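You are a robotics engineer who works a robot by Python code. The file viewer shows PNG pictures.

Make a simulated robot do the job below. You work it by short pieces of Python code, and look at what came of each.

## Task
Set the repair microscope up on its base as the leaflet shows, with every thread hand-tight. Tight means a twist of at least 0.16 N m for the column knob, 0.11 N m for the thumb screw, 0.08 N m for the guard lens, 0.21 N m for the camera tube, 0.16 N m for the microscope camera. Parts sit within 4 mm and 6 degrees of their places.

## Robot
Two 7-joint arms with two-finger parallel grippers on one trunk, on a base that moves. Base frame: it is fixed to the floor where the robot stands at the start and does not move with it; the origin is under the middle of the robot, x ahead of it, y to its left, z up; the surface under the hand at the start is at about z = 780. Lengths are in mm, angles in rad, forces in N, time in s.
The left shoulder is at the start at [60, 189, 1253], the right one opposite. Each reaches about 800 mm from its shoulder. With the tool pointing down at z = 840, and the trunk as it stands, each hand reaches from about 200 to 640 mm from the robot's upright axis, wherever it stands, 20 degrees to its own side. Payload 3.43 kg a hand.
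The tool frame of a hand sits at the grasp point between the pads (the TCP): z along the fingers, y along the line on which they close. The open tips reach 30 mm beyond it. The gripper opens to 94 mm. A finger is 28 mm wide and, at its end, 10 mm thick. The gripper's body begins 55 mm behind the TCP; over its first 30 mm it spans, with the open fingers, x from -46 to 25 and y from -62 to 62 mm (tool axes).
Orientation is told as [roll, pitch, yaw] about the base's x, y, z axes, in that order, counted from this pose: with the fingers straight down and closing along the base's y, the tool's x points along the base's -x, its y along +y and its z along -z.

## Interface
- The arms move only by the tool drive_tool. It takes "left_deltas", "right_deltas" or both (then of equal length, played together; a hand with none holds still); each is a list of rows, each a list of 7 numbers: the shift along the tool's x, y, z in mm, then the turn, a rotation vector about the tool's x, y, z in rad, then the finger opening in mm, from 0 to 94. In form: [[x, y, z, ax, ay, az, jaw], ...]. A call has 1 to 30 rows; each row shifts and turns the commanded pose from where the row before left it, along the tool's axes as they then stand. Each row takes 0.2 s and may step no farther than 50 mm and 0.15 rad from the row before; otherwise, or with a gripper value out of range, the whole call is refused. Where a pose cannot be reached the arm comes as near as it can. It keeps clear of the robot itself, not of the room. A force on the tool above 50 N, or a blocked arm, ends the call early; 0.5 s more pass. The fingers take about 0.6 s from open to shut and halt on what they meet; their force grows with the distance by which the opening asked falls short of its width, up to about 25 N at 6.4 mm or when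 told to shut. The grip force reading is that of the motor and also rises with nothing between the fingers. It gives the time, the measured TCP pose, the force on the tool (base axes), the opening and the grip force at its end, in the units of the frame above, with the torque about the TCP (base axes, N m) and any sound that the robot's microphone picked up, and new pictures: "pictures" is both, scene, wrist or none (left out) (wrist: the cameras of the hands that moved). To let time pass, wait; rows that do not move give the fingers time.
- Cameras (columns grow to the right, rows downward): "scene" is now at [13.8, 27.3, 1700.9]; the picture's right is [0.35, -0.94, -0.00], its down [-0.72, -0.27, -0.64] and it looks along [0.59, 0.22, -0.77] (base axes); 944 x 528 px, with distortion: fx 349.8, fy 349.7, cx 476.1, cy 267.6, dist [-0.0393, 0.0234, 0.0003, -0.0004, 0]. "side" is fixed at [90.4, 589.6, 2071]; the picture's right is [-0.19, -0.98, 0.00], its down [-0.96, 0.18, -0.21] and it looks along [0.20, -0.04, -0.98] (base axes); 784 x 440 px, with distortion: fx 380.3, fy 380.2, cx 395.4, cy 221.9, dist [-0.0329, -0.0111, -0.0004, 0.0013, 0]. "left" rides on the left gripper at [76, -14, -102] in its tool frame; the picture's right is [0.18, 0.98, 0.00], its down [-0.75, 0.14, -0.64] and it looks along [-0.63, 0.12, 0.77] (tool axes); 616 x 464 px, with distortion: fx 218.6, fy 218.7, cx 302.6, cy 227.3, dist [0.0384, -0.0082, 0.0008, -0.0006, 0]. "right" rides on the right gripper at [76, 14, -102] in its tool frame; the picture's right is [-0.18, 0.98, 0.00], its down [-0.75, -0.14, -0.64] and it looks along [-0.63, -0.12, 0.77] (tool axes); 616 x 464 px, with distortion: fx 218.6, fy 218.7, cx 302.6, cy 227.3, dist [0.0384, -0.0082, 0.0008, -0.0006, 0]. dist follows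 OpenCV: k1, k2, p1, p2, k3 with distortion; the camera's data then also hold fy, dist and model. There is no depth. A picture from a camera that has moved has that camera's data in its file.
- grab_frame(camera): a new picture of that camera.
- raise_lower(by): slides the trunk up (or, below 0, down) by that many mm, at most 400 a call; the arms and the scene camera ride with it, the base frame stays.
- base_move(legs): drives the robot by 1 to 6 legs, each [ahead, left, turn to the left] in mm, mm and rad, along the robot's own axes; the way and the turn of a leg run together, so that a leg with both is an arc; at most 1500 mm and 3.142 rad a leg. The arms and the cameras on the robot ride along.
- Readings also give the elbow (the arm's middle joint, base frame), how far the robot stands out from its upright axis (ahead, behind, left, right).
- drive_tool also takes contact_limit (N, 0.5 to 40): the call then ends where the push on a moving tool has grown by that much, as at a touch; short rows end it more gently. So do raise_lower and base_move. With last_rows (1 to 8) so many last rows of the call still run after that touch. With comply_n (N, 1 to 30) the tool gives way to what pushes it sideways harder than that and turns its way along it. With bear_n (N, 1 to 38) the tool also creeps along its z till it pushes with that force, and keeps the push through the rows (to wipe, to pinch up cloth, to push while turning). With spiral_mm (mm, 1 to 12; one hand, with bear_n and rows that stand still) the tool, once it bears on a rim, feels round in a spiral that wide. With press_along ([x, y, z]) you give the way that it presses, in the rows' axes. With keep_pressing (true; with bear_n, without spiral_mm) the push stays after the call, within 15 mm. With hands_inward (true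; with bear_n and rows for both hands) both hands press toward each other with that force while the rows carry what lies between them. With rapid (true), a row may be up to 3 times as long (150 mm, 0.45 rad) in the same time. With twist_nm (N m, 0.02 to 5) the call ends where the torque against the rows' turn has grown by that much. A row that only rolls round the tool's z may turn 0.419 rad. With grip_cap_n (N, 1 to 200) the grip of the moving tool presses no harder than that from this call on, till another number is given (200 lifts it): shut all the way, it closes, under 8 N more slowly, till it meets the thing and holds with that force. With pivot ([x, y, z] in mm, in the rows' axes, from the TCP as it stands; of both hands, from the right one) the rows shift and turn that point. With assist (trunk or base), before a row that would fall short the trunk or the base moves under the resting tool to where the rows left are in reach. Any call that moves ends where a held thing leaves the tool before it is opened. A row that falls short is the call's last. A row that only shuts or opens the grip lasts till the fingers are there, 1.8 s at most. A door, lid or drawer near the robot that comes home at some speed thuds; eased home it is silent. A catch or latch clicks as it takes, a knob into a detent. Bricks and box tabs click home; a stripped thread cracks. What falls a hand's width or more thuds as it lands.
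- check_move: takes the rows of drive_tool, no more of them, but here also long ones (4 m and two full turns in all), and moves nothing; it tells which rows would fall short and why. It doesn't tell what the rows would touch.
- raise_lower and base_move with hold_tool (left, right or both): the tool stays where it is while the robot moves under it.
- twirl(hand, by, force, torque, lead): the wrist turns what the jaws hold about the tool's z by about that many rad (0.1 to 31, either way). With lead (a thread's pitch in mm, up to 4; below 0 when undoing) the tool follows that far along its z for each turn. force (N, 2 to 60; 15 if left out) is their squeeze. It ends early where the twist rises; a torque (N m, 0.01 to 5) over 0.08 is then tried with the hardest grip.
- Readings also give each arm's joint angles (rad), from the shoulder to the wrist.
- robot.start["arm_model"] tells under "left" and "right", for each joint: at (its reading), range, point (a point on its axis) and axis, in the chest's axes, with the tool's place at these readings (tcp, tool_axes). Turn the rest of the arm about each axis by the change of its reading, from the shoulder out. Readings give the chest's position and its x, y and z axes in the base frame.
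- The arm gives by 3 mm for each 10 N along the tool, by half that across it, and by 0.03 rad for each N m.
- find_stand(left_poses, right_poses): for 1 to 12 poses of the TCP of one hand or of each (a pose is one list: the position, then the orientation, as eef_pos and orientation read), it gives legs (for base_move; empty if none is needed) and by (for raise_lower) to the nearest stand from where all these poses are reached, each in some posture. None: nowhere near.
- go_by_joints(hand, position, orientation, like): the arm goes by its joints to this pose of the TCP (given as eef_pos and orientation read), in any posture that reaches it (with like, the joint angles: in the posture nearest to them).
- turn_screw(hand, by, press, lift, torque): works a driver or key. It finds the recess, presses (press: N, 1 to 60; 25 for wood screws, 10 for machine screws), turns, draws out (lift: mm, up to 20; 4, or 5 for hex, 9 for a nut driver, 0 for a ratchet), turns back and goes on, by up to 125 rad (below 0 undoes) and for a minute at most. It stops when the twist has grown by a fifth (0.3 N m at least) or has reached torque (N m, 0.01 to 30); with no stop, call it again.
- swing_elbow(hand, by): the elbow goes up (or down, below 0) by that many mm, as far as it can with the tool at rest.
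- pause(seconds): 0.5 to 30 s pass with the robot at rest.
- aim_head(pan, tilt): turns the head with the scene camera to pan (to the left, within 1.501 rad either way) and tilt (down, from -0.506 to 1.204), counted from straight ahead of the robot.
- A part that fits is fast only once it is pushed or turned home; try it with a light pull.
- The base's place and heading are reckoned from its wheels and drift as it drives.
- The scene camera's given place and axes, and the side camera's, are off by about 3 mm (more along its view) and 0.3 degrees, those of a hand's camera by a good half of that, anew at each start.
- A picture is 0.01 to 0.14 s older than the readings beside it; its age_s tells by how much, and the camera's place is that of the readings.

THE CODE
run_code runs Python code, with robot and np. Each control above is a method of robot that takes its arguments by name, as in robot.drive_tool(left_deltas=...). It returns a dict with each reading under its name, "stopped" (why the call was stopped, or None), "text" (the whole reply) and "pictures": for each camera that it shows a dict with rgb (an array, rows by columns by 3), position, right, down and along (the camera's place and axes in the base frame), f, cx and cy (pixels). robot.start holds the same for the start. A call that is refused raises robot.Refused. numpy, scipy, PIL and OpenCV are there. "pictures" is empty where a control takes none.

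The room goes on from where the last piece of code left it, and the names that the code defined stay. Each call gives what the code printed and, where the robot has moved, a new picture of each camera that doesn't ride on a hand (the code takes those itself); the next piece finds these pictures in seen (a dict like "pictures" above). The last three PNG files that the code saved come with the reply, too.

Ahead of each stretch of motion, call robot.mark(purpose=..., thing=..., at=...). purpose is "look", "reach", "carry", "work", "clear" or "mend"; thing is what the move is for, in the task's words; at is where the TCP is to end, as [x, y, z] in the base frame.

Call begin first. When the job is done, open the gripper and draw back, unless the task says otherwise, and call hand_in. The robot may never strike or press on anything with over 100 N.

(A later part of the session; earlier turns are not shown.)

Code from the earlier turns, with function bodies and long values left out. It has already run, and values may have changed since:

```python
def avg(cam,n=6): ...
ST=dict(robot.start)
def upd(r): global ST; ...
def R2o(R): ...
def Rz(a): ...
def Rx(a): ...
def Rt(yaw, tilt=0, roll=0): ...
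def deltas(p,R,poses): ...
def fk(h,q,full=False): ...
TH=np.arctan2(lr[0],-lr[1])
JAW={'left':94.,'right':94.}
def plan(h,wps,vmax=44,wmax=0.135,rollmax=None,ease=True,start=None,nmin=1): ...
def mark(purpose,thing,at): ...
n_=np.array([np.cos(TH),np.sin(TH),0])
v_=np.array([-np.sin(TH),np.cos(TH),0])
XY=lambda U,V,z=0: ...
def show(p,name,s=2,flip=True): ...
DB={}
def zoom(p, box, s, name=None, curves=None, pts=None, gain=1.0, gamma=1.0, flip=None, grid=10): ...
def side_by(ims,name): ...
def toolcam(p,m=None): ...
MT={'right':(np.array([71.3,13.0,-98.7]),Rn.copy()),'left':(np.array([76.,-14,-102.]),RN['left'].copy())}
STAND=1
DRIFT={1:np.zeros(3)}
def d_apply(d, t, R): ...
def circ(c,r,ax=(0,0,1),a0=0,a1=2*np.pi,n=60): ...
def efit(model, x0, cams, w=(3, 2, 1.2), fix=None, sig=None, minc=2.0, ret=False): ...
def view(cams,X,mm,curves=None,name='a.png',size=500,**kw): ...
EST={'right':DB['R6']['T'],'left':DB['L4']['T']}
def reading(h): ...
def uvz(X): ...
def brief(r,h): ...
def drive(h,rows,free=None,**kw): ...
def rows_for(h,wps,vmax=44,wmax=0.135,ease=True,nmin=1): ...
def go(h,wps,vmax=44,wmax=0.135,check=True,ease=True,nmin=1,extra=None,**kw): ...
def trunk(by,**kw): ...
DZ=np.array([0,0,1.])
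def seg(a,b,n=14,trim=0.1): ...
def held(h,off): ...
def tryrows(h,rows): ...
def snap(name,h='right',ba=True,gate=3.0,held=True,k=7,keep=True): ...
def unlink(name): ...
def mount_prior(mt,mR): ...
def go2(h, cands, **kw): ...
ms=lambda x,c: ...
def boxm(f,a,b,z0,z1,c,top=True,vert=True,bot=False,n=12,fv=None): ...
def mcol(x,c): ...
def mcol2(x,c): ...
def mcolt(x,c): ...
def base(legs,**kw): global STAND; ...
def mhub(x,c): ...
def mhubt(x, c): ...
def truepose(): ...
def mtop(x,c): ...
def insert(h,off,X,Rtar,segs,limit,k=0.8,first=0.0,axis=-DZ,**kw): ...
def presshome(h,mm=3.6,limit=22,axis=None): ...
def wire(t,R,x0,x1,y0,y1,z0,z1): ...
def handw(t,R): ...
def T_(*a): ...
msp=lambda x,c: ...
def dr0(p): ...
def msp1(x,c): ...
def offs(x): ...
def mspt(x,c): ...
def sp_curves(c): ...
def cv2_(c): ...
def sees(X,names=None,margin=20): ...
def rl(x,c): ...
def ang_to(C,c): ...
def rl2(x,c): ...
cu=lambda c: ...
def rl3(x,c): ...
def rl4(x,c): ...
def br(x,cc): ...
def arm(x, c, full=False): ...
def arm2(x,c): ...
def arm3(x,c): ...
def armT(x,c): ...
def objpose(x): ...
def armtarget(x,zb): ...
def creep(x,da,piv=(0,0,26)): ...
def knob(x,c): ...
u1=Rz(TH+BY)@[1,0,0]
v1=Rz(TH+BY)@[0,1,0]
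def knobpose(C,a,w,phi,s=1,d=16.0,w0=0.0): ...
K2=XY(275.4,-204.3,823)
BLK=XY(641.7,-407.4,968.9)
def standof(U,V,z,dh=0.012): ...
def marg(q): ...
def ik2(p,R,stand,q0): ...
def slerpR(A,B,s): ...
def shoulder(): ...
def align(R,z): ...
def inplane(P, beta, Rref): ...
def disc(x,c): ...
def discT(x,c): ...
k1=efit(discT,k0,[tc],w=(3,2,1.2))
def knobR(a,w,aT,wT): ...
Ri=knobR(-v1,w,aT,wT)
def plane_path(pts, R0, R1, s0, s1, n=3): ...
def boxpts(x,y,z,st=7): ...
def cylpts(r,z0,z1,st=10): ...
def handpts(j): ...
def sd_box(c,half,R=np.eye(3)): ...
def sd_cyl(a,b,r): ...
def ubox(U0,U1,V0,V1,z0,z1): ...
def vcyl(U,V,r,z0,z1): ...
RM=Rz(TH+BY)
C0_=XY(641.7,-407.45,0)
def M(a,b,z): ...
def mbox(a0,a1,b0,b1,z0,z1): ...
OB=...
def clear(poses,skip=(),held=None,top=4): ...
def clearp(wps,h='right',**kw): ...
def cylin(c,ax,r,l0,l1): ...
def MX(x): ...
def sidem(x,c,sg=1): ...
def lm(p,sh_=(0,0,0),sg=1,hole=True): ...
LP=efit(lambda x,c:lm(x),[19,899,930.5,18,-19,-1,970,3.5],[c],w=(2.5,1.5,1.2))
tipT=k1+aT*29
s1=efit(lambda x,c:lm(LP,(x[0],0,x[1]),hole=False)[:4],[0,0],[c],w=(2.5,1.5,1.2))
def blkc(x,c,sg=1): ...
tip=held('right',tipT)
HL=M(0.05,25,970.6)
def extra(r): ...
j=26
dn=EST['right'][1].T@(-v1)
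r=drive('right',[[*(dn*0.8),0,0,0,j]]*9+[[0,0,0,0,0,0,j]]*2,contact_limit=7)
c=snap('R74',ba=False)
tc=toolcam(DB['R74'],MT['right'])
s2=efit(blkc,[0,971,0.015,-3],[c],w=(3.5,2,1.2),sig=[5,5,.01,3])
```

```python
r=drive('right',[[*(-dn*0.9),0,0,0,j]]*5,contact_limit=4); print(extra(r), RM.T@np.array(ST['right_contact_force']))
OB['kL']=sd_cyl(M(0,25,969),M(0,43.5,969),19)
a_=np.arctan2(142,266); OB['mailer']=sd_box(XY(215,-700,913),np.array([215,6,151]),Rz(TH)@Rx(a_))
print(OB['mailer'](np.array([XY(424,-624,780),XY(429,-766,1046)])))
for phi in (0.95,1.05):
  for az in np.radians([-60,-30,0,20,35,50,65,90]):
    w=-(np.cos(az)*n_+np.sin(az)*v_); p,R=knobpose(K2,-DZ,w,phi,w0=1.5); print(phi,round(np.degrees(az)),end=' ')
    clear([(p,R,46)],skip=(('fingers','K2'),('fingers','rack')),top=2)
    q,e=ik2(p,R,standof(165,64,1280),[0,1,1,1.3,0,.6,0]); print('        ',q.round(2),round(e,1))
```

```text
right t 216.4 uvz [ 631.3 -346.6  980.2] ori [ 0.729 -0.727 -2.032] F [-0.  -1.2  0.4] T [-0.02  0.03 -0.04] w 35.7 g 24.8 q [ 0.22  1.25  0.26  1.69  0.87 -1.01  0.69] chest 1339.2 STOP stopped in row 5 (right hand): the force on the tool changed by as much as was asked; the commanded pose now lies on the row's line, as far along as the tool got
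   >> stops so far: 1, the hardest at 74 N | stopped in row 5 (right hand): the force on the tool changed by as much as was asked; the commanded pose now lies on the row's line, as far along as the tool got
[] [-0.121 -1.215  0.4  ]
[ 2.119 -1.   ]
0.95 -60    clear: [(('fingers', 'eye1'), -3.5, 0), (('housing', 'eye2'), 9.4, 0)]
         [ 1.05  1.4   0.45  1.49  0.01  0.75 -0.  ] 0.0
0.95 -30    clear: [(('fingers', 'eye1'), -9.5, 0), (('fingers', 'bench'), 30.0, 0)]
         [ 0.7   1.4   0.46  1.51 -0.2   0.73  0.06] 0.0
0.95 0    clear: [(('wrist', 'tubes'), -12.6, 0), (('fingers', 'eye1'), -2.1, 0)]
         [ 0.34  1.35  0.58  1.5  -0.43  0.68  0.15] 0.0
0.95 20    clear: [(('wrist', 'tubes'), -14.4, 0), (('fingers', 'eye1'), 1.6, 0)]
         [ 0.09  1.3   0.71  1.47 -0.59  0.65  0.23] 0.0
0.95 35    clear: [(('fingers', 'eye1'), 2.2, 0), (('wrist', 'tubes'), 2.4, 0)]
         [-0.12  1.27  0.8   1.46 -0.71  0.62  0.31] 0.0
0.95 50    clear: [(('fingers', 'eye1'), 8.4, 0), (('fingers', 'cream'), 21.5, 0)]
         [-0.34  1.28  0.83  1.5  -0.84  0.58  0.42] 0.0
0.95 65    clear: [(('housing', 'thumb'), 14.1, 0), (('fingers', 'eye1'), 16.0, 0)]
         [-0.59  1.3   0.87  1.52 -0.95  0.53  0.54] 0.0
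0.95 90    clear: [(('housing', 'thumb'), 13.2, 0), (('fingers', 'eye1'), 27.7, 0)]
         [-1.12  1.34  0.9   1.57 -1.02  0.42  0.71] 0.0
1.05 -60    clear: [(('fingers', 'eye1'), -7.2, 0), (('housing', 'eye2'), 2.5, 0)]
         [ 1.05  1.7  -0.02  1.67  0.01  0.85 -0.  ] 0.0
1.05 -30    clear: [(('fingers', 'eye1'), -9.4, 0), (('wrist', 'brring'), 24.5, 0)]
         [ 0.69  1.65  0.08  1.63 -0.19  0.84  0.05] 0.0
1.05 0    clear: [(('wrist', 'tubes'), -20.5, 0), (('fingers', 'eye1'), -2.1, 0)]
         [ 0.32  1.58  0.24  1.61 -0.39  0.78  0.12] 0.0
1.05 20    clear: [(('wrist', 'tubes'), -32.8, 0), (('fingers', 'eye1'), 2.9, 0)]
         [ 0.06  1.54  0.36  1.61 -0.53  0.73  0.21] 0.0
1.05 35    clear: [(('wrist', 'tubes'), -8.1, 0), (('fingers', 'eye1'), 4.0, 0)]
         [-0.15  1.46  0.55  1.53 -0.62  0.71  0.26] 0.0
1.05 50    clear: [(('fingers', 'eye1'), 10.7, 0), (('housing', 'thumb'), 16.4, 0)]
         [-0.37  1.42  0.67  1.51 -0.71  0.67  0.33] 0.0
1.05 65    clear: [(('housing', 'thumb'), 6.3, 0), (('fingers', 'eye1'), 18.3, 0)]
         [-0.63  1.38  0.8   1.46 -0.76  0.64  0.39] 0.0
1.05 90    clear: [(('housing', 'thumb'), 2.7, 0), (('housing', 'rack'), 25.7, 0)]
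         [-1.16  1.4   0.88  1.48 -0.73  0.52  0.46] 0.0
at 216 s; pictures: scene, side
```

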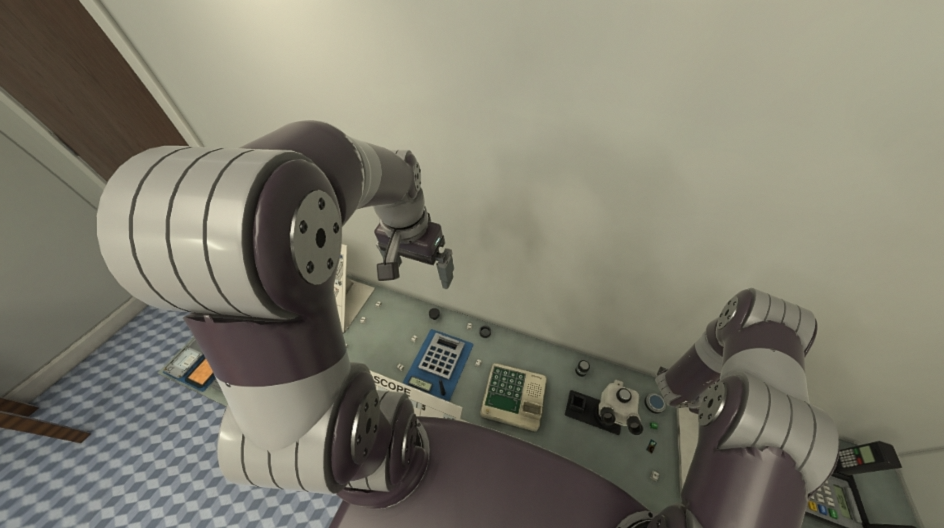

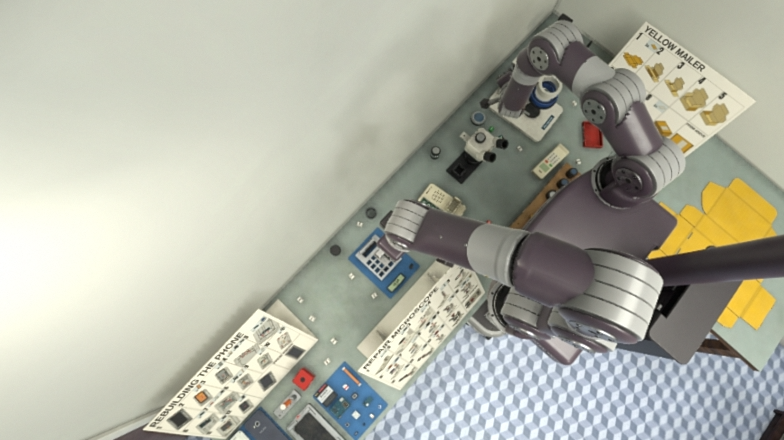

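```python
def toread(p,R):
    d=DRIFT[STAND]; t0_,Rd=d_apply(d,np.zeros(3),np.eye(3)); return Rd.T@(np.array(p)-t0_),Rd.T@R
def P6(p,R): p,R=toread(p,R); return [float(x) for x in (*p,*R2o(R))]
print(P6(*reading('right')),ST['right_eef_pos'],ST['right_orientation'])
for phi in (0.95,1.05,1.12):
  az=np.radians(55); Pk,Rk=knobpose(K2,-DZ,-(np.cos(az)*n_+np.sin(az)*v_),phi,w0=1.5)
  for psi in (0.45,0.7):
    w=np.cos(psi)*u1-np.sin(psi)*DZ; Pi,Ri=knobpose(BLK-v1*43,v1,w,phi,w0=1.5)
    r=robot.find_stand(right_poses=[P6(Pi,Ri),P6(Pi-v1*22,Ri),P6(Pi-v1*30-w*50,Ri)]); r2=robot.find_stand(right_poses=[P6(Pi-v1*22,Ri),P6(Pk,Rk)])
    print(phi,psi,r['text'][:150],'|',r2['text'][:150]); 
    clear([(Pi,Ri,36),(Pi-v1*22,Ri,36)],skip=(('fingers','block'),),top=3)
    for cz in (1300,1240,1180): q,e=ik2(Pi-v1*22,Ri,standof(165,64,cz),[1.07,1.41,.21,.7,-2.06,-1.34,-.41]); print('      ',cz,q.round(2),round(e,1))
```

```text
[707.6999999999999, 96.8, 980.2, 0.7290000000000001, -0.7269999999999996, -1.399] [707.7, 96.8, 980.2] [0.729, -0.727, -1.399]
0.95 0.45 legs: []
by: -300.0 | legs: None
by: None
   clear: [(('fingers', 'column'), 9.0, 0), (('fingers', 'beam'), 16.0, 0), (('camera', 'handset'), 22.2, 1)]
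       1300 [ 1.09  1.99 -0.21  0.34 -2.   -1.53 -0.32] 14.1
       1240 [ 1.09  1.78 -0.09  0.41 -2.01 -1.59 -0.3 ] 0.0
       1180 [ 1.09  1.43  0.11  0.62 -2.01 -1.56 -0.37] 0.0
0.95 0.7 legs: None
by: None | legs: None
by: None
   clear: [(('fingers', 'column'), 9.0, 0), (('fingers', 'beam'), 12.1, 0), (('camera', 'handset'), 26.4, 1)]
       1300 [ 1.05  1.93 -0.21  0.34 -2.18 -1.5  -0.1 ] 10.8
       1240 [ 1.05  1.68 -0.07  0.43 -2.19 -1.55 -0.1 ] 0.0
       1180 [ 1.05  1.39  0.09  0.59 -2.19 -1.53 -0.12] 0.0
1.05 0.45 legs: []
by: -300.0 | legs: []
by: -100.0
   clear: [(('fingers', 'column'), 9.0, 0), (('fingers', 'beam'), 15.2, 0), (('housing', 'armring'), 20.2, 0)]
       1300 [ 1.1   1.84 -0.06  0.43 -1.97 -1.46 -0.42] 0.0
       1240 [ 1.1   1.47  0.18  0.66 -1.96 -1.42 -0.5 ] 0.0
       1180 [ 1.1   1.24  0.28  0.77 -1.96 -1.43 -0.48] 0.0
1.05 0.7 legs: []
by: -200.0 | legs: []
by: -100.0
   clear: [(('fingers', 'column'), 9.0, 0), (('fingers', 'beam'), 12.1, 0), (('fingers', 'stud'), 26.8, 0)]
       1300 [ 1.05  1.67  0.03  0.51 -2.16 -1.36 -0.23] 0.0
       1240 [ 1.05  1.38  0.18  0.67 -2.15 -1.34 -0.26] 0.0
       1180 [ 1.05  1.19  0.24  0.76 -2.16 -1.37 -0.22] 0.0
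1.12 0.45 legs: []
by: -300.0 | legs: []
by: -100.0
   clear: [(('fingers', 'column'), 9.0, 0), (('fingers', 'beam'), 14.6, 0), (('housing', 'armring'), 16.8, 0)]
       1300 [ 1.1   1.62  0.14  0.61 -1.91 -1.34 -0.57] 0.0
       1240 [ 1.1   1.34  0.28  0.76 -1.91 -1.33 -0.59] 0.0
       1180 [ 1.1   1.16  0.31  0.9  -1.92 -1.34 -0.56] 0.0
1.12 0.7 legs: []
by: -200.0 | legs: []
by: -100.0
   clear: [(('fingers', 'column'), 9.0, 0), (('fingers', 'beam'), 12.0, 0), (('housing', 'armring'), 24.1, 0)]
       1300 [ 1.05  1.49  0.18  0.66 -2.11 -1.23 -0.34] 0.0
       1240 [ 1.05  1.26  0.29  0.77 -2.11 -1.23 -0.33] 0.0
       1180 [ 1.05  1.08  0.32  0.86 -2.13 -1.26 -0.28] 0.0
at 216 s; pictures: scene, side
```

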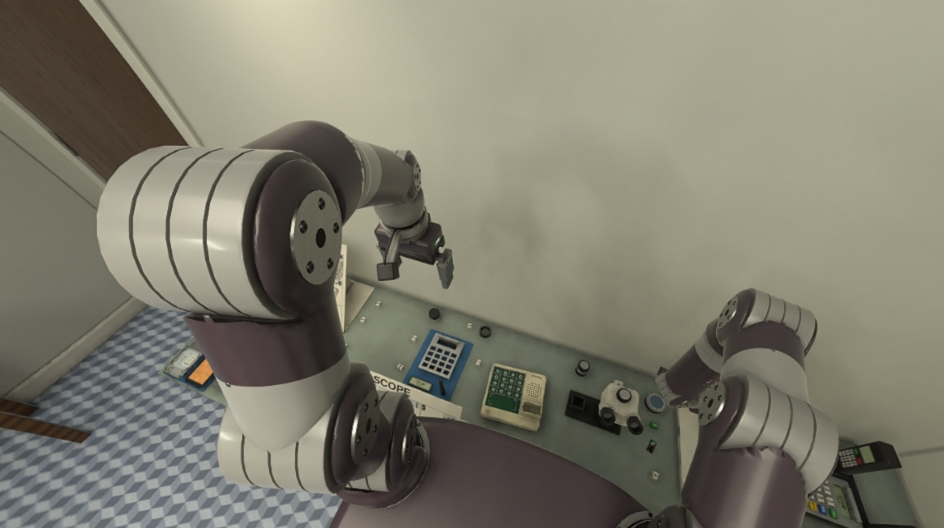

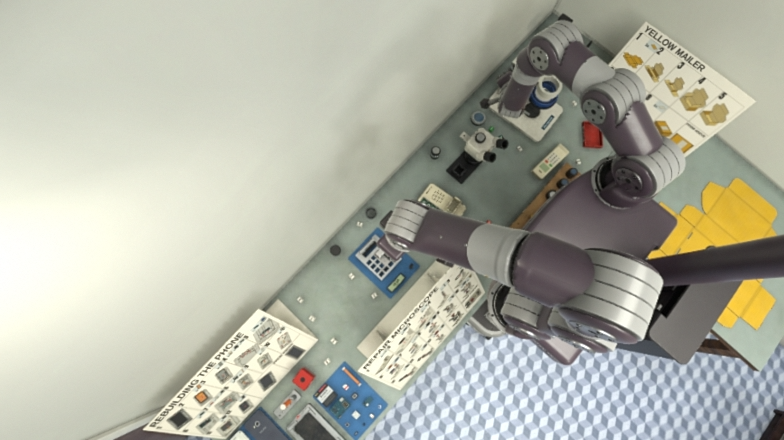

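```python
def fkm(q,cz=None):
    x,y,h=truepose(); p,R=fk('right',q); return np.array([x,y,ST['chest position'][2] if cz is None else cz])+Rz(h)@p,Rz(h)@R
def ikm(p,R,q0,cz=None):
    x,y,h=truepose(); return ik2(p,R,(x,y,h,ST['chest position'][2] if cz is None else cz),q0)
def jpath(qs,n=3,j=None):
    out=[]
    for a,b in zip(qs[:-1],qs[1:]):
        for s in np.linspace(0,1,n+1)[1:]: out.append((*fkm(np.array(a)+(np.array(b)-np.array(a))*s),j))
    return out
def inpl_q(P,beta,j7):
    p,R=inplane(P,beta,Rt(TH)); q,e=ikm(p,R,[0,1,.7,1.5,0,-beta,0]); q[4]=0; q[6]=j7; return q
PHR=1.05; az=np.radians(55); wk=-(np.cos(az)*n_+np.sin(az)*v_)
Pk,Rk=knobpose(K2,-DZ,wk,PHR,w0=1.5); Ppre=Pk+[0,0,42]
qk,e=ikm(Ppre,Rk,[-.4,1.4,.6,1.5,-.7,.7,.3]); print(qk,e)
t,R=EST['right']; JAW['right']=56
good=[]
for A,B in [((520,-290,1030,.45),(350,-190,950,-.6)),((530,-280,1030,.4),(340,-175,950,-.7)),((500,-280,1020,.4),(360,-190,950,-.5))]:
    qa=inpl_q(XY(*A[:3]),A[3],0.9); qb=inpl_q(XY(*B[:3]),B[3],0.1)
    wps=[(t+v1*25-R[:,2]*12,R,56),(t+v1*40-R[:,2]*45+XY(-25,0,10),R,56),(*fkm(qa),56)]+jpath([qa,qb],5,52)+[(Ppre+XY(12,8,18),Rk,48),(Ppre,Rk,48)]
    rows=rows_for('right',wps); tx=tryrows('right',rows+deltas(Ppre,Rk,[(Pk,Rk,48)])); print(qa.round(2),qb.round(2),len(rows),tx[:200]); clearp(wps)
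    if 'every row' in tx: good.append(wps)
JAW['right']=26
```

```text
[-0.481  1.587  0.459  1.596 -0.717  0.629  0.37 ] 0.0002474702034929157
Traceback (most recent call last):
  File "code143", line 20, in <module>
    rows=rows_for('right',wps); tx=tryrows('right',rows+deltas(Ppre,Rk,[(Pk,Rk,48)])); print(qa.round(2),qb.round(2),len(rows),tx[:200]); clearp(wps)
                                   ~~~~~~~^^^^^^^^^^^^^^^^^^^^^^^^^^^^^^^^^^^^^^^^^^^
  File "code47", line 3, in tryrows
    t=robot.check_move(**{h+'_deltas':rows})['text']; return t
      ~~~~~~~~~~~~~~~~^^^^^^^^^^^^^^^^^^^^^^
Refused: the rows must be a list of 1 to 30 entries
at 216 s; pictures: none, as the robot has not moved
```

```python
def chk(wps,h='right',after=(),wmax=0.145):
    pl=plan(h,wps,46,wmax,start=EST[h]); n=len(pl); k=1
    while len(pl[k-1::k])+len(after)+1>30: k+=1
    ps=pl[k-1::k]
    if (n%k): ps=ps+[pl[-1]]
    tx=tryrows(h,deltas(*EST[h],ps+[(a[0],a[1],50) for a in after])); print('  rows',n,'k',k,tx[:230]); return 'every row' in tx
JAW['right']=56; good=[]
for A,B in [((520,-290,1030,.45),(350,-190,950,-.6)),((530,-280,1030,.4),(340,-175,950,-.7)),((500,-280,1020,.4),(360,-190,950,-.5))]:
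  for j7a,j7b in ((1.2,0.0),(1.2,0.4),(0.9,0.1)):
    qa=inpl_q(XY(*A[:3]),A[3],j7a); qb=inpl_q(XY(*B[:3]),B[3],j7b)
    wps=[(t+v1*25-R[:,2]*12,R,56),(t+v1*40-R[:,2]*45+XY(-25,0,10),R,56),(*fkm(qa),56)]+jpath([qa,qb],5,52)+[(Ppre+XY(12,8,18),Rk,48),(Ppre,Rk,48)]
    if chk(wps,after=[(Pk,Rk)]): good.append((len(plan('right',wps,46,.145,start=EST['right'])),wps)); clearp(wps)
JAW['right']=26
```

```text
rows 30 k 2 every row is in reach
   clear: [(('fingers', 'kL'), 10.3, 0), (('fingers', 'block'), 22.9, 0), (('fingers', 'K2'), 26.5, 31), (('fingers', 'tubes'), 28.4, 12)]
  rows 30 k 2 every row is in reach
   clear: [(('fingers', 'kL'), 10.3, 0), (('fingers', 'block'), 22.9, 0), (('fingers', 'K2'), 26.5, 31), (('fingers', 'eye1'), 28.8, 31)]
  rows 29 k 2 right hand would fall short: row 8, 9 (row 8: the arm can't take that pose from this posture; short by 27.0 mm and 0.175 rad; another posture of the arm reaches the last pose; with assist the robot looks for a place from which the
  rows 30 k 2 right hand would fall short: row 8, 9, 10 (row 8: the arm can't take that pose from this posture; short by 16.0 mm and 0.122 rad; another posture of the arm reaches the last pose; with assist the robot looks for a place from which
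  rows 30 k 2 every row is in reach
   clear: [(('fingers', 'kL'), 10.3, 0), (('fingers', 'tubes'), 17.9, 12), (('fingers', 'block'), 22.9, 0), (('fingers', 'K2'), 26.5, 31)]
  rows 29 k 2 every row is in reach
   clear: [(('fingers', 'kL'), 10.2, 0), (('fingers', 'tubes'), 15.7, 12), (('fingers', 'block'), 22.7, 0), (('fingers', 'K2'), 26.5, 30)]
  rows 30 k 2 right hand would fall short: row 9 (row 9: the arm can't take that pose from this posture; short by 12.0 mm and 0.122 rad; another posture of the arm reaches the last pose; with assist the robot looks for a place from which the ro
  rows 30 k 2 every row is in reach
   clear: [(('fingers', 'kL'), 10.2, 0), (('fingers', 'block'), 22.6, 0), (('fingers', 'K2'), 26.5, 31), (('fingers', 'eye1'), 28.8, 31)]
  rows 28 k 1 every row is in reach
   clear: [(('fingers', 'kL'), 10.4, 0), (('fingers', 'block'), 23.0, 0), (('fingers', 'tubes'), 25.3, 11), (('fingers', 'K2'), 26.5, 29)]
at 216 s; pictures: scene, side
```

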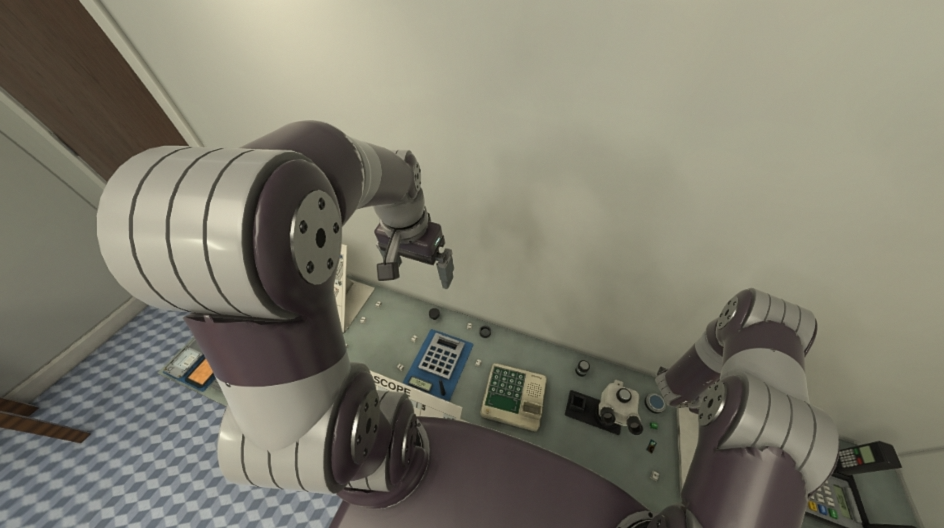

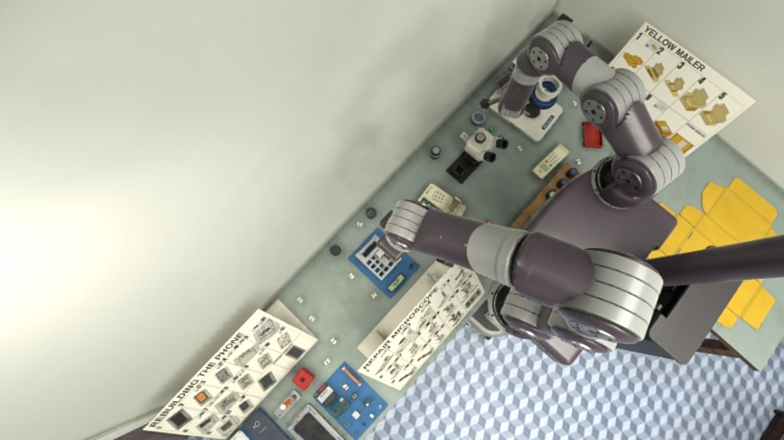

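```python
mark('clear','focus knob',t+v1*40)
r=drive('right',[[0,0,0,0,0,0,56]])
mark('reach','focus knob',Pk)
r=go('right',good[-1][1],vmax=46,wmax=.145)
c=snap('R75',ba=False); show(DB['R75'],'a.png',2.5)
```

```text
right t 216.9 uvz [ 631.  -347.   979.9] ori [ 0.728 -0.726 -2.031] F [0.  0.2 0.8] T [-0.01  0.01 -0.02] w 55.5 g 0.0 q [ 0.22  1.25  0.25  1.69  0.88 -1.01  0.69] chest 1339.2 
   >> stops so far: 1, the hardest at 74 N
   read-pred [-0.3 -0.4 -0.3] [1. 0. 0.]
right t 224.0 uvz [ 288.7 -187.6  879.4] ori [-0.005  1.05   0.955] F [ 0.1 -0.3 -0.8] T [-0.03 -0.   -0.02] w 48.5 g 0.0 q [-0.48  1.86 -0.1   1.94 -0.79  0.58  0.46] chest 1337.5 
   >> stops so far: 1, the hardest at 74 N
   read-pred [ 1.5 -0.1  1.6] [-1. -2. -0.]
   est [ 287.98 -187.49  878.61] [-0.003  1.05   0.958]
at 224 s; pictures: scene, side, a.png
```

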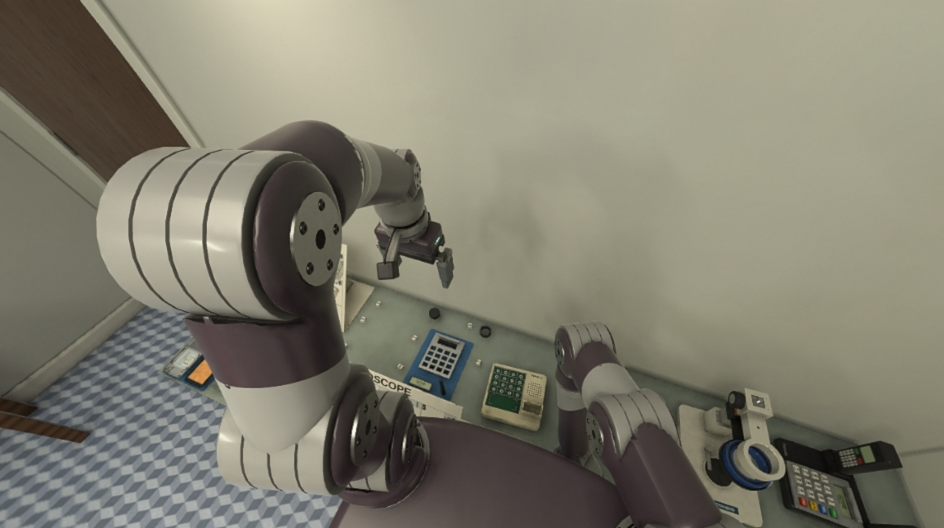

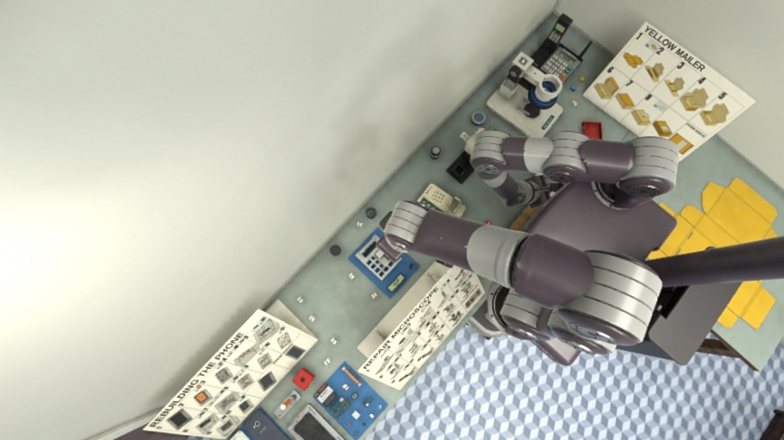

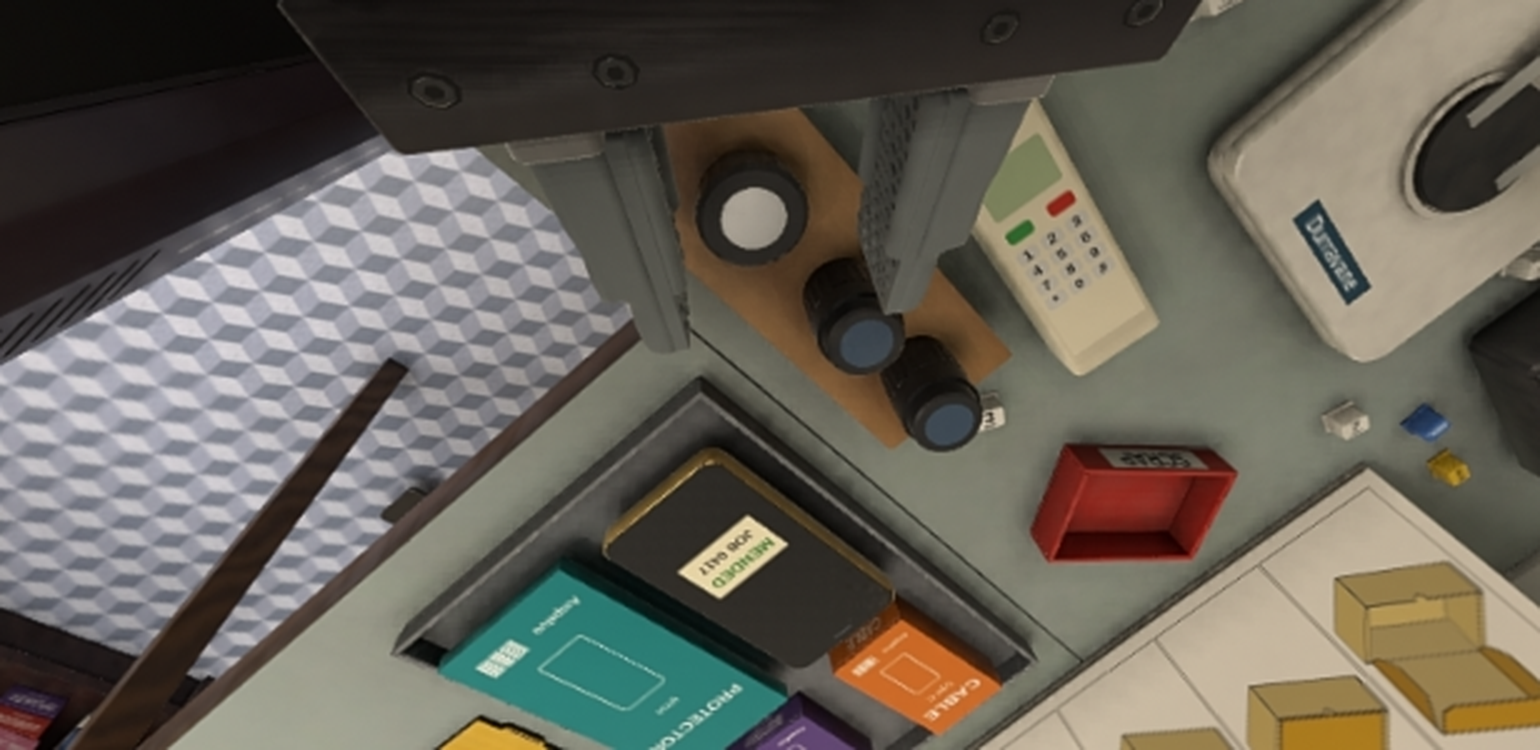

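```python
x=efit(disc,uvz(K2),[c],w=(5,3,1.2)); x=efit(disc,[*x[:2],823],[c],w=(3,2,1.2),fix=[2]); K2b=XY(*x)
Pk,Rk=knobpose(K2b,-DZ,wk,PHR,w0=2.0)
r=go('right',[(Pk+[0,0,14],Rk,47)],vmax=25)
c=snap('R76',ba=False); x=efit(disc,x,[c],w=(3,2,1.2)); K2b=XY(x[0],x[1],(x[2]+823)/2); x=efit(disc,uvz(K2b),[c],w=(2,1.2),fix=[2]); K2b=XY(*x)
Pk,Rk=knobpose(K2b,-DZ,wk,PHR,w0=2.0)
r=insert('right',[0,0,0],Pk,Rk,[(4,(EST['right'][0][2]-Pk[2])/4)],4)
c=snap('R77',ba=False); x=efit(disc,x,[c],w=(3,2,1.2)); t,R=EST['right']
wT=np.array([np.cos(PHR),0,np.sin(PHR)]); aT=np.array([-np.sin(PHR),0,np.cos(PHR)])
e=R.T@(XY(*x)-t)-Rk.T@(K2b-Pk); print('a,w,y',e@aT,e@wT,e[1])
view([c],K2b,45,lambda c:disc(x,c)+[circ(XY(*x)-[0,0,1.6],18.8),circ(XY(*x)-[0,0,18.3],18.8)],size=800,gamma=.7)
```

```text
fit [ 271.862 -206.144  824.336] n 50 med 0.09
   fit [ 271.594 -206.683  823.   ] n 50 med 0.12
right t 225.0 uvz [ 282.8 -189.5  851.6] ori [0.005 1.046 0.965] F [-1.4 -0.8  0.1] T [-0.    0.01 -0.01] w 46.9 g 0.2 q [-0.48  1.95 -0.09  1.84 -0.78  0.59  0.44] chest 1337.5 
   >> stops so far: 1, the hardest at 74 N
   read-pred [-0.3  0.7  1.8] [ 5. -0.  1.]
   est [ 283.05 -190.05  850.26] [0.001 1.049 0.961]
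   fit [ 272.608 -205.921  823.853] n 50 med 0.09
   fit [ 272.52  -206.117  823.427] n 50 med 0.09
   corr [0.999 0.395 0.   ] [-0.001 -0.001 -0.   ]
right t 225.8 uvz [ 282.5 -189.4  851.3] ori [0.005 1.046 0.965] F [ 0.3 -0.2 -0.6] T [-0.03  0.01 -0.01] w 46.9 g 0.0 q [-0.48  1.95 -0.09  1.84 -0.78  0.59  0.44] chest 1337.5 STOP stopped in row 2 (right hand): the arm was blocked (arm near the robot's body); the commanded pose is now the measured one
   >> stops so far: 2, the hardest at 74 N | stopped in row 2 (right hand): the arm was blocked (arm near the robot's body); the commanded pose is now the measured one
   est [ 282.53 -189.45  851.3 ] [0.005 1.046 0.965]
   fit [ 272.331 -205.306  825.205] n 50 med 0.05
a,w,y 13.20494950338405 -1.1481633378347034 -0.7934791743770174
at 226 s; pictures: scene, side, a.png
```

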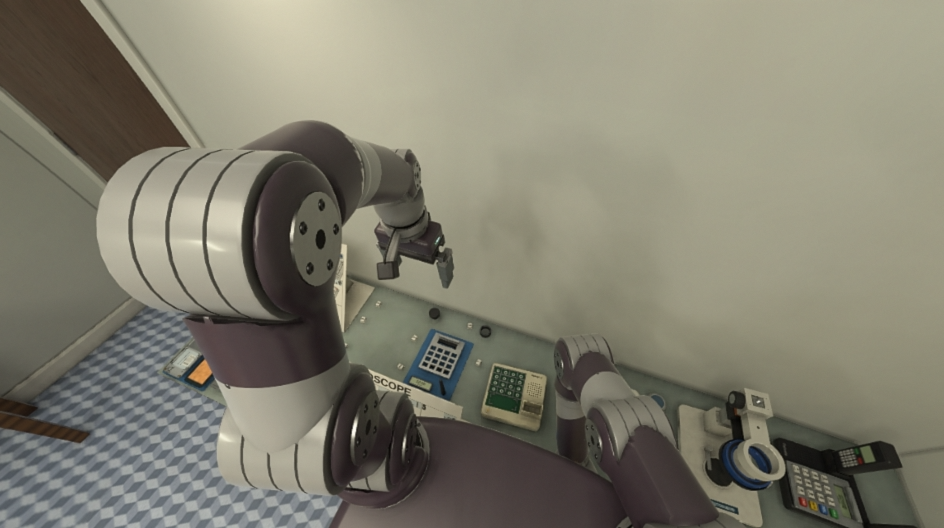

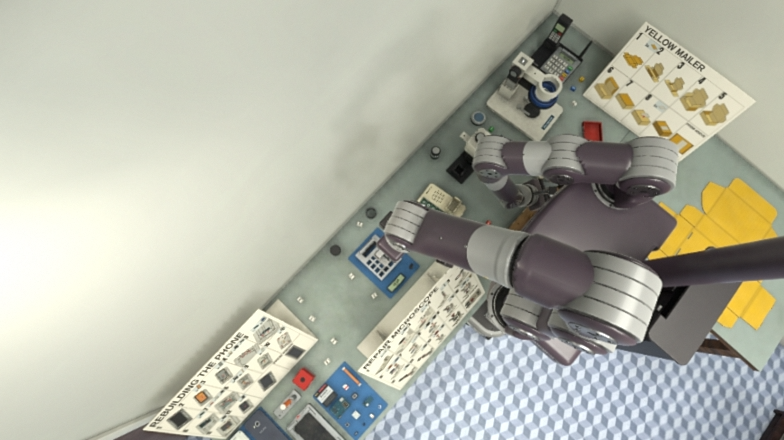

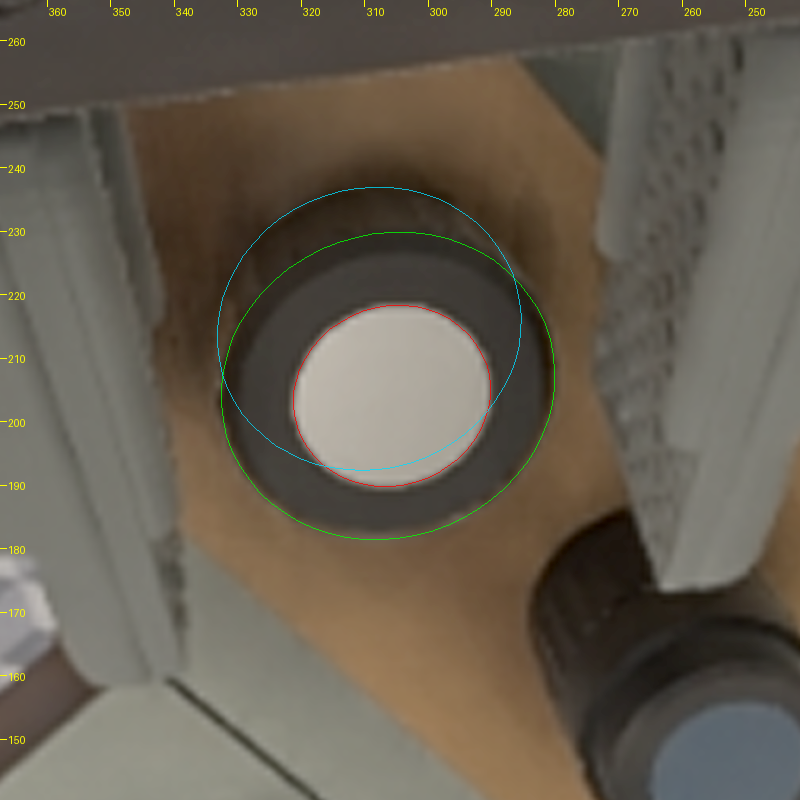

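```python
r=trunk(-13.6,contact_limit=4)
c=snap('R78',ba=False); x=efit(disc,x,[c],w=(4,2,1.2)); t,R=EST['right']
e=R.T@(XY(*x)-t)-Rk.T@(K2b-Pk); print('a,w,y',e@aT,e@wT,e[1])
view([c],K2b,45,lambda c:disc(x,c)+[circ(XY(*x)-[0,0,1.6],18.8),circ(XY(*x)-[0,0,18.3],18.8)],size=800,gamma=.7)
```

```text
right t 226.6 uvz [ 282.7 -189.4  851.3] ori [0.005 1.046 0.965] F [ 0.  -0.6 -0.2] T [-0.03  0.02  0.02] w 46.9 g 0.1 q [-0.48  1.95 -0.09  1.84 -0.78  0.59  0.44] chest 1337.5 STOP the arm was blocked (arm near the robot's body); the commanded pose is now the measured one
   >> stops so far: 3, the hardest at 74 N | stopped: the arm was blocked (arm near the robot's body); the commanded pose is now the measured one
   est [ 282.66 -189.42  851.3 ] [0.005 1.046 0.965]
   fit [ 272.425 -205.341  825.144] n 50 med 0.08
a,w,y 13.265708091427042 -1.0756624163106108 -0.7885654967414469
at 227 s; pictures: scene, side, a.png
```

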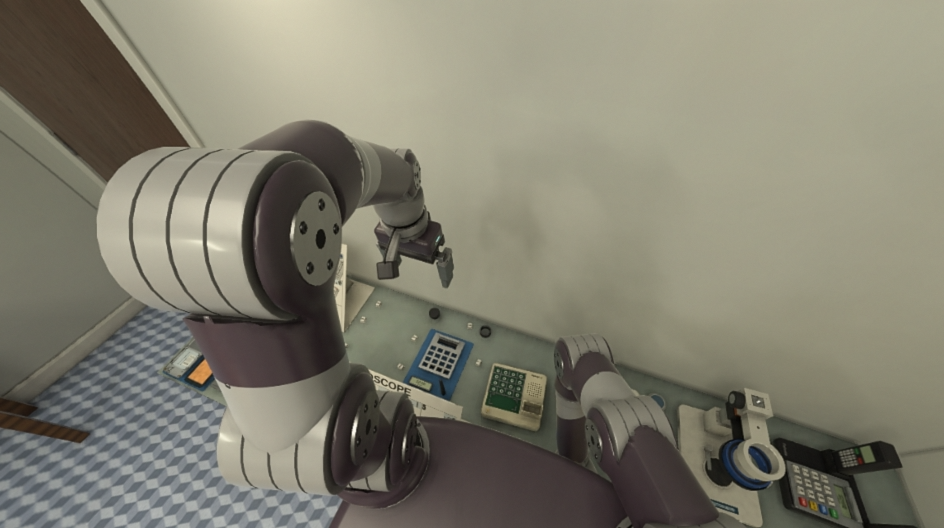

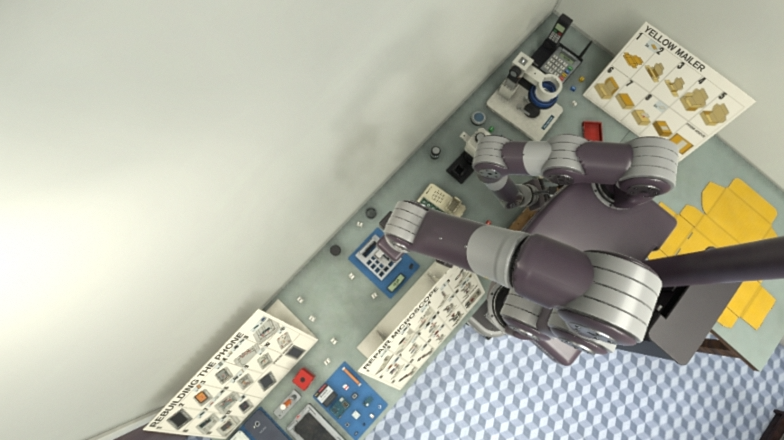

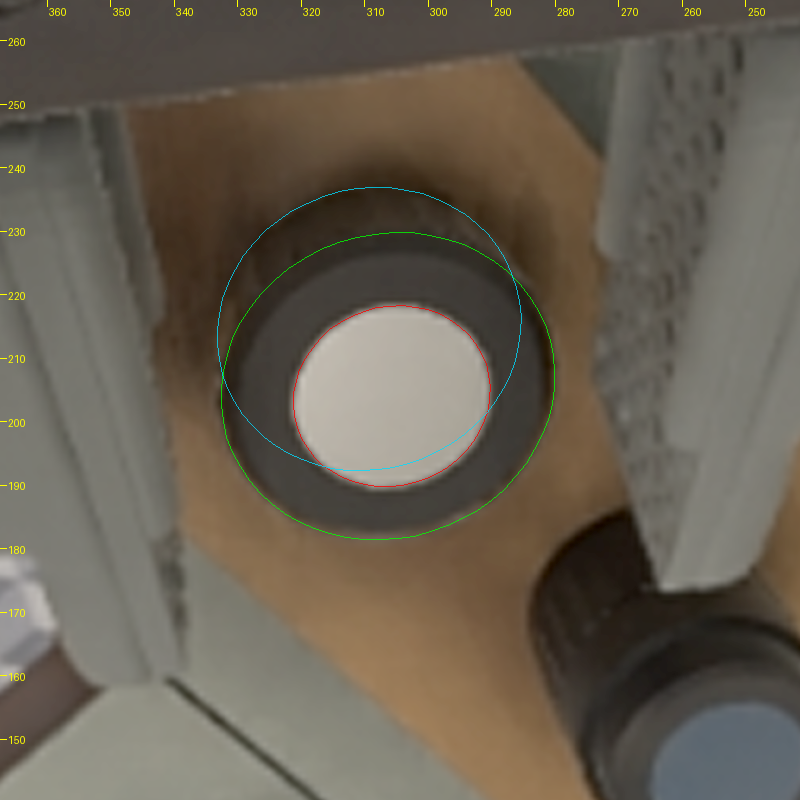

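```python
print(ST['right_elbow'], ST['chest position'])
mark('reach','focus knob',Pk)
r=upd(robot.swing_elbow(hand='right',by=50)); brief(r,'right'); EST['right']=reading('right'); print(ST['right_elbow'], r['text'][-300:])
print(tryrows('right',deltas(*EST['right'],[(EST['right'][0]-[0,0,14],Rk,47)])))
```

```text
[378.3, 296.3, 1202.0] [91.9, 148.9, 1337.5]
right t 227.9 uvz [ 282.7 -189.4  851.3] ori [0.005 1.046 0.965] F [-0.6 -0.3 -0.3] T [-0.01 -0.   -0.01] w 46.9 g 0.1 q [-0.48  1.95 -0.09  1.84 -0.78  0.59  0.44] chest 1337.5 
   >> right hand out of reach, approached as far as the arm can: row 1 | stops so far: 3, the hardest at 74 N
[378.3, 296.3, 1202.0] n, up): [-911.0, 79.0]
robot x, y, heading: [92.2, 147.1, 0.65]
stands out: [395.0, 254.0, 324.0, 296.0]
chest position: [91.9, 148.9, 1337.5]
chest axes: [[0.7968, 0.6043, -0.0009], [-0.6043, 0.7968, -0.0005], [0.0004, 0.001, 1.0]]
head pan, tilt: [0.361, 0.881]
stops so far: 3, the hardest at 74 N
every row is in reach
at 228 s; pictures: scene, side
```

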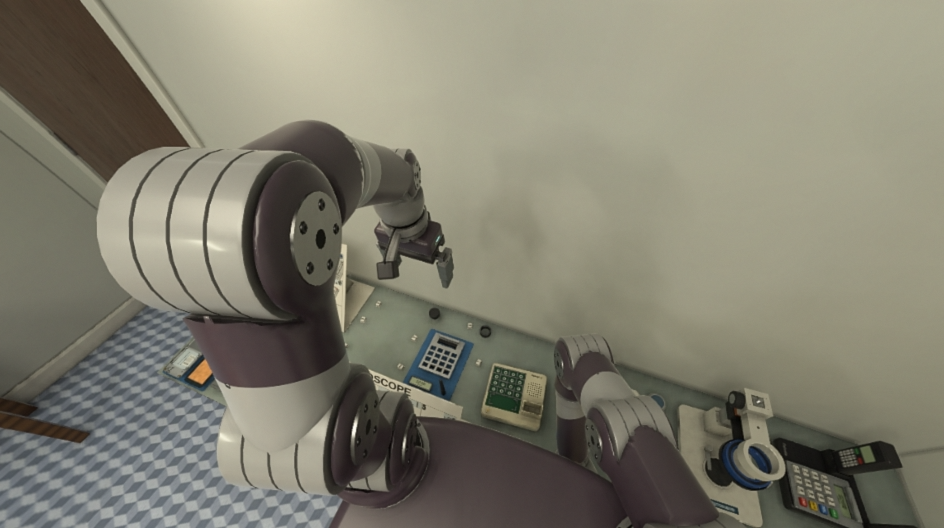

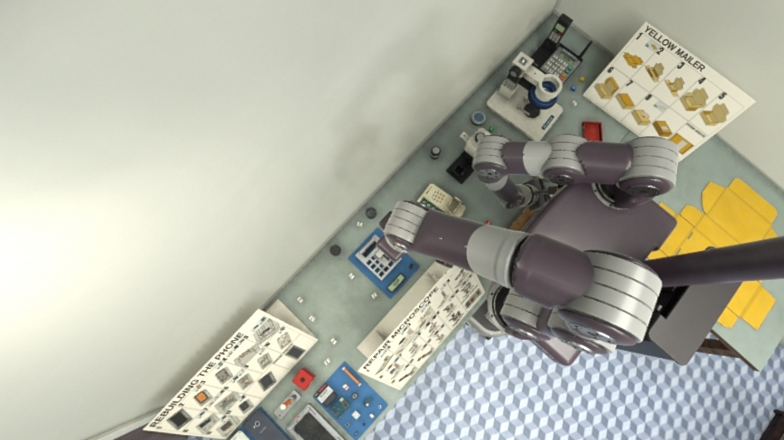

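```python
r=trunk(-55,hold_tool='right')
c=snap('R78',ba=False); x=efit(disc,x,[c],w=(5,3,1.2)); t,R=EST['right']
e=R.T@(XY(*x)-t)-Rk.T@(K2b-Pk); print('a,w,y',e@aT,e@wT,e[1])
```

```text
right t 229.5 uvz [ 282.5 -189.3  851.2] ori [0.005 1.046 0.965] F [0.1 1.  0.1] T [-0.03 -0.02  0.03] w 46.9 g 0.0 q [-0.48  1.79 -0.08  2.05 -0.86  0.54  0.53] chest 1283.9 
   >> stops so far: 3, the hardest at 74 N
   est [ 282.5  -189.31  851.2 ] [0.005 1.046 0.965]
   fit [ 272.283 -205.321  825.264] n 50 med 0.07
a,w,y 13.04511205940518 -1.0069053415398181 -0.8596801602593411
at 230 s; pictures: scene, side
```

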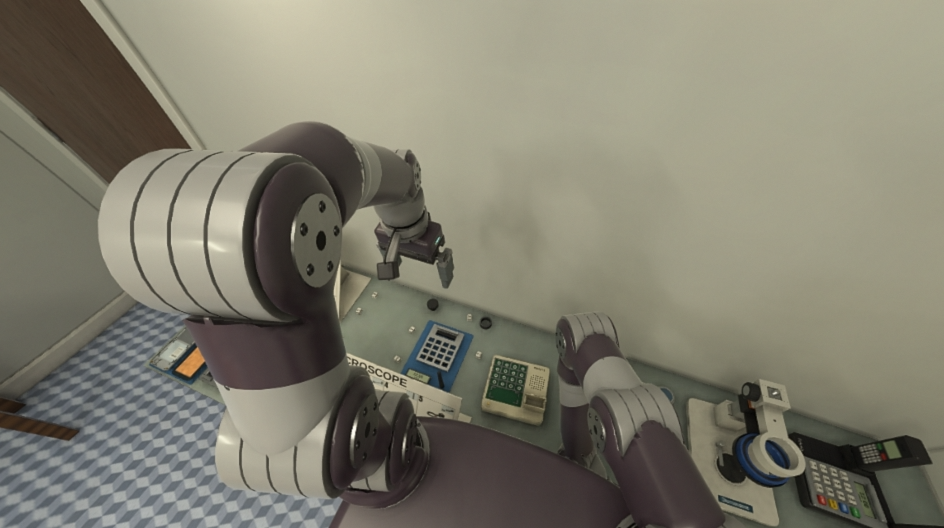

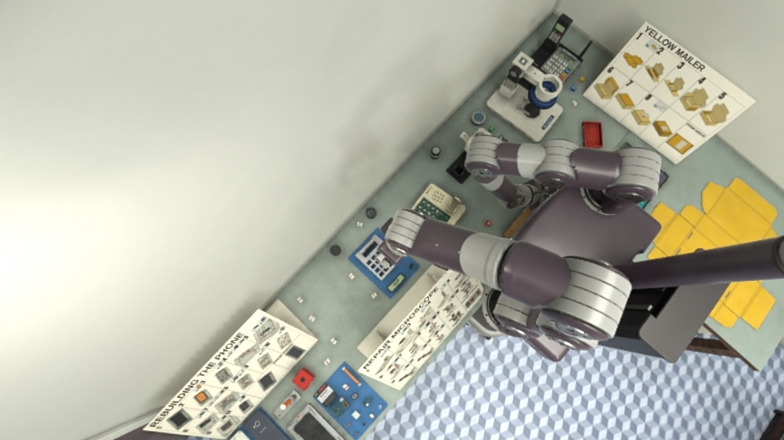

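```python
x=efit(disc,[x[0],x[1],824.6],[c],w=(2,1.2),fix=[2]); K2b=XY(*x); Pk,Rk=knobpose(K2b,-DZ,wk,PHR,w0=2.0)
r=insert('right',[0,0,0],Pk,Rk,[(4,(EST['right'][0][2]-Pk[2])/4)],4)
c=snap('R79',ba=False); x=efit(disc,x,[c],w=(3,2,1.2)); t,R=EST['right']
e=R.T@(XY(*x)-t)-Rk.T@(K2b-Pk); print('a,w,y',e@aT,e@wT,e[1])
view([c],K2b,45,lambda c:disc(x,c)+[circ(XY(*x)-[0,0,1.6],18.8),circ(XY(*x)-[0,0,18.3],18.8)],size=800,gamma=.7)
```

```text
fit [ 272.144 -205.626  824.6  ] n 50 med 0.11
   corr [1.165 0.138 0.   ] [-0.004 -0.003 -0.001]
right t 230.9 uvz [ 284.3 -190.   836.3] ori [0.005 1.046 0.965] F [0.2 0.5 1.2] T [ 0.    0.   -0.02] w 46.9 g 0.0 q [-0.47  1.83 -0.08  2.   -0.84  0.55  0.51] chest 1283.8 
   >> stops so far: 3, the hardest at 74 N
   read-pred [ 0.8 -0.8 -1.1] [ 5. -0.  1.]
   est [ 283.64 -189.39  837.13] [0.001 1.049 0.961]
   fit [ 272.302 -204.454  825.151] n 50 med 0.07
a,w,y -0.8471053900216525 -1.2370862244243808 0.6422019103303174
at 231 s; pictures: scene, side, a.png
```

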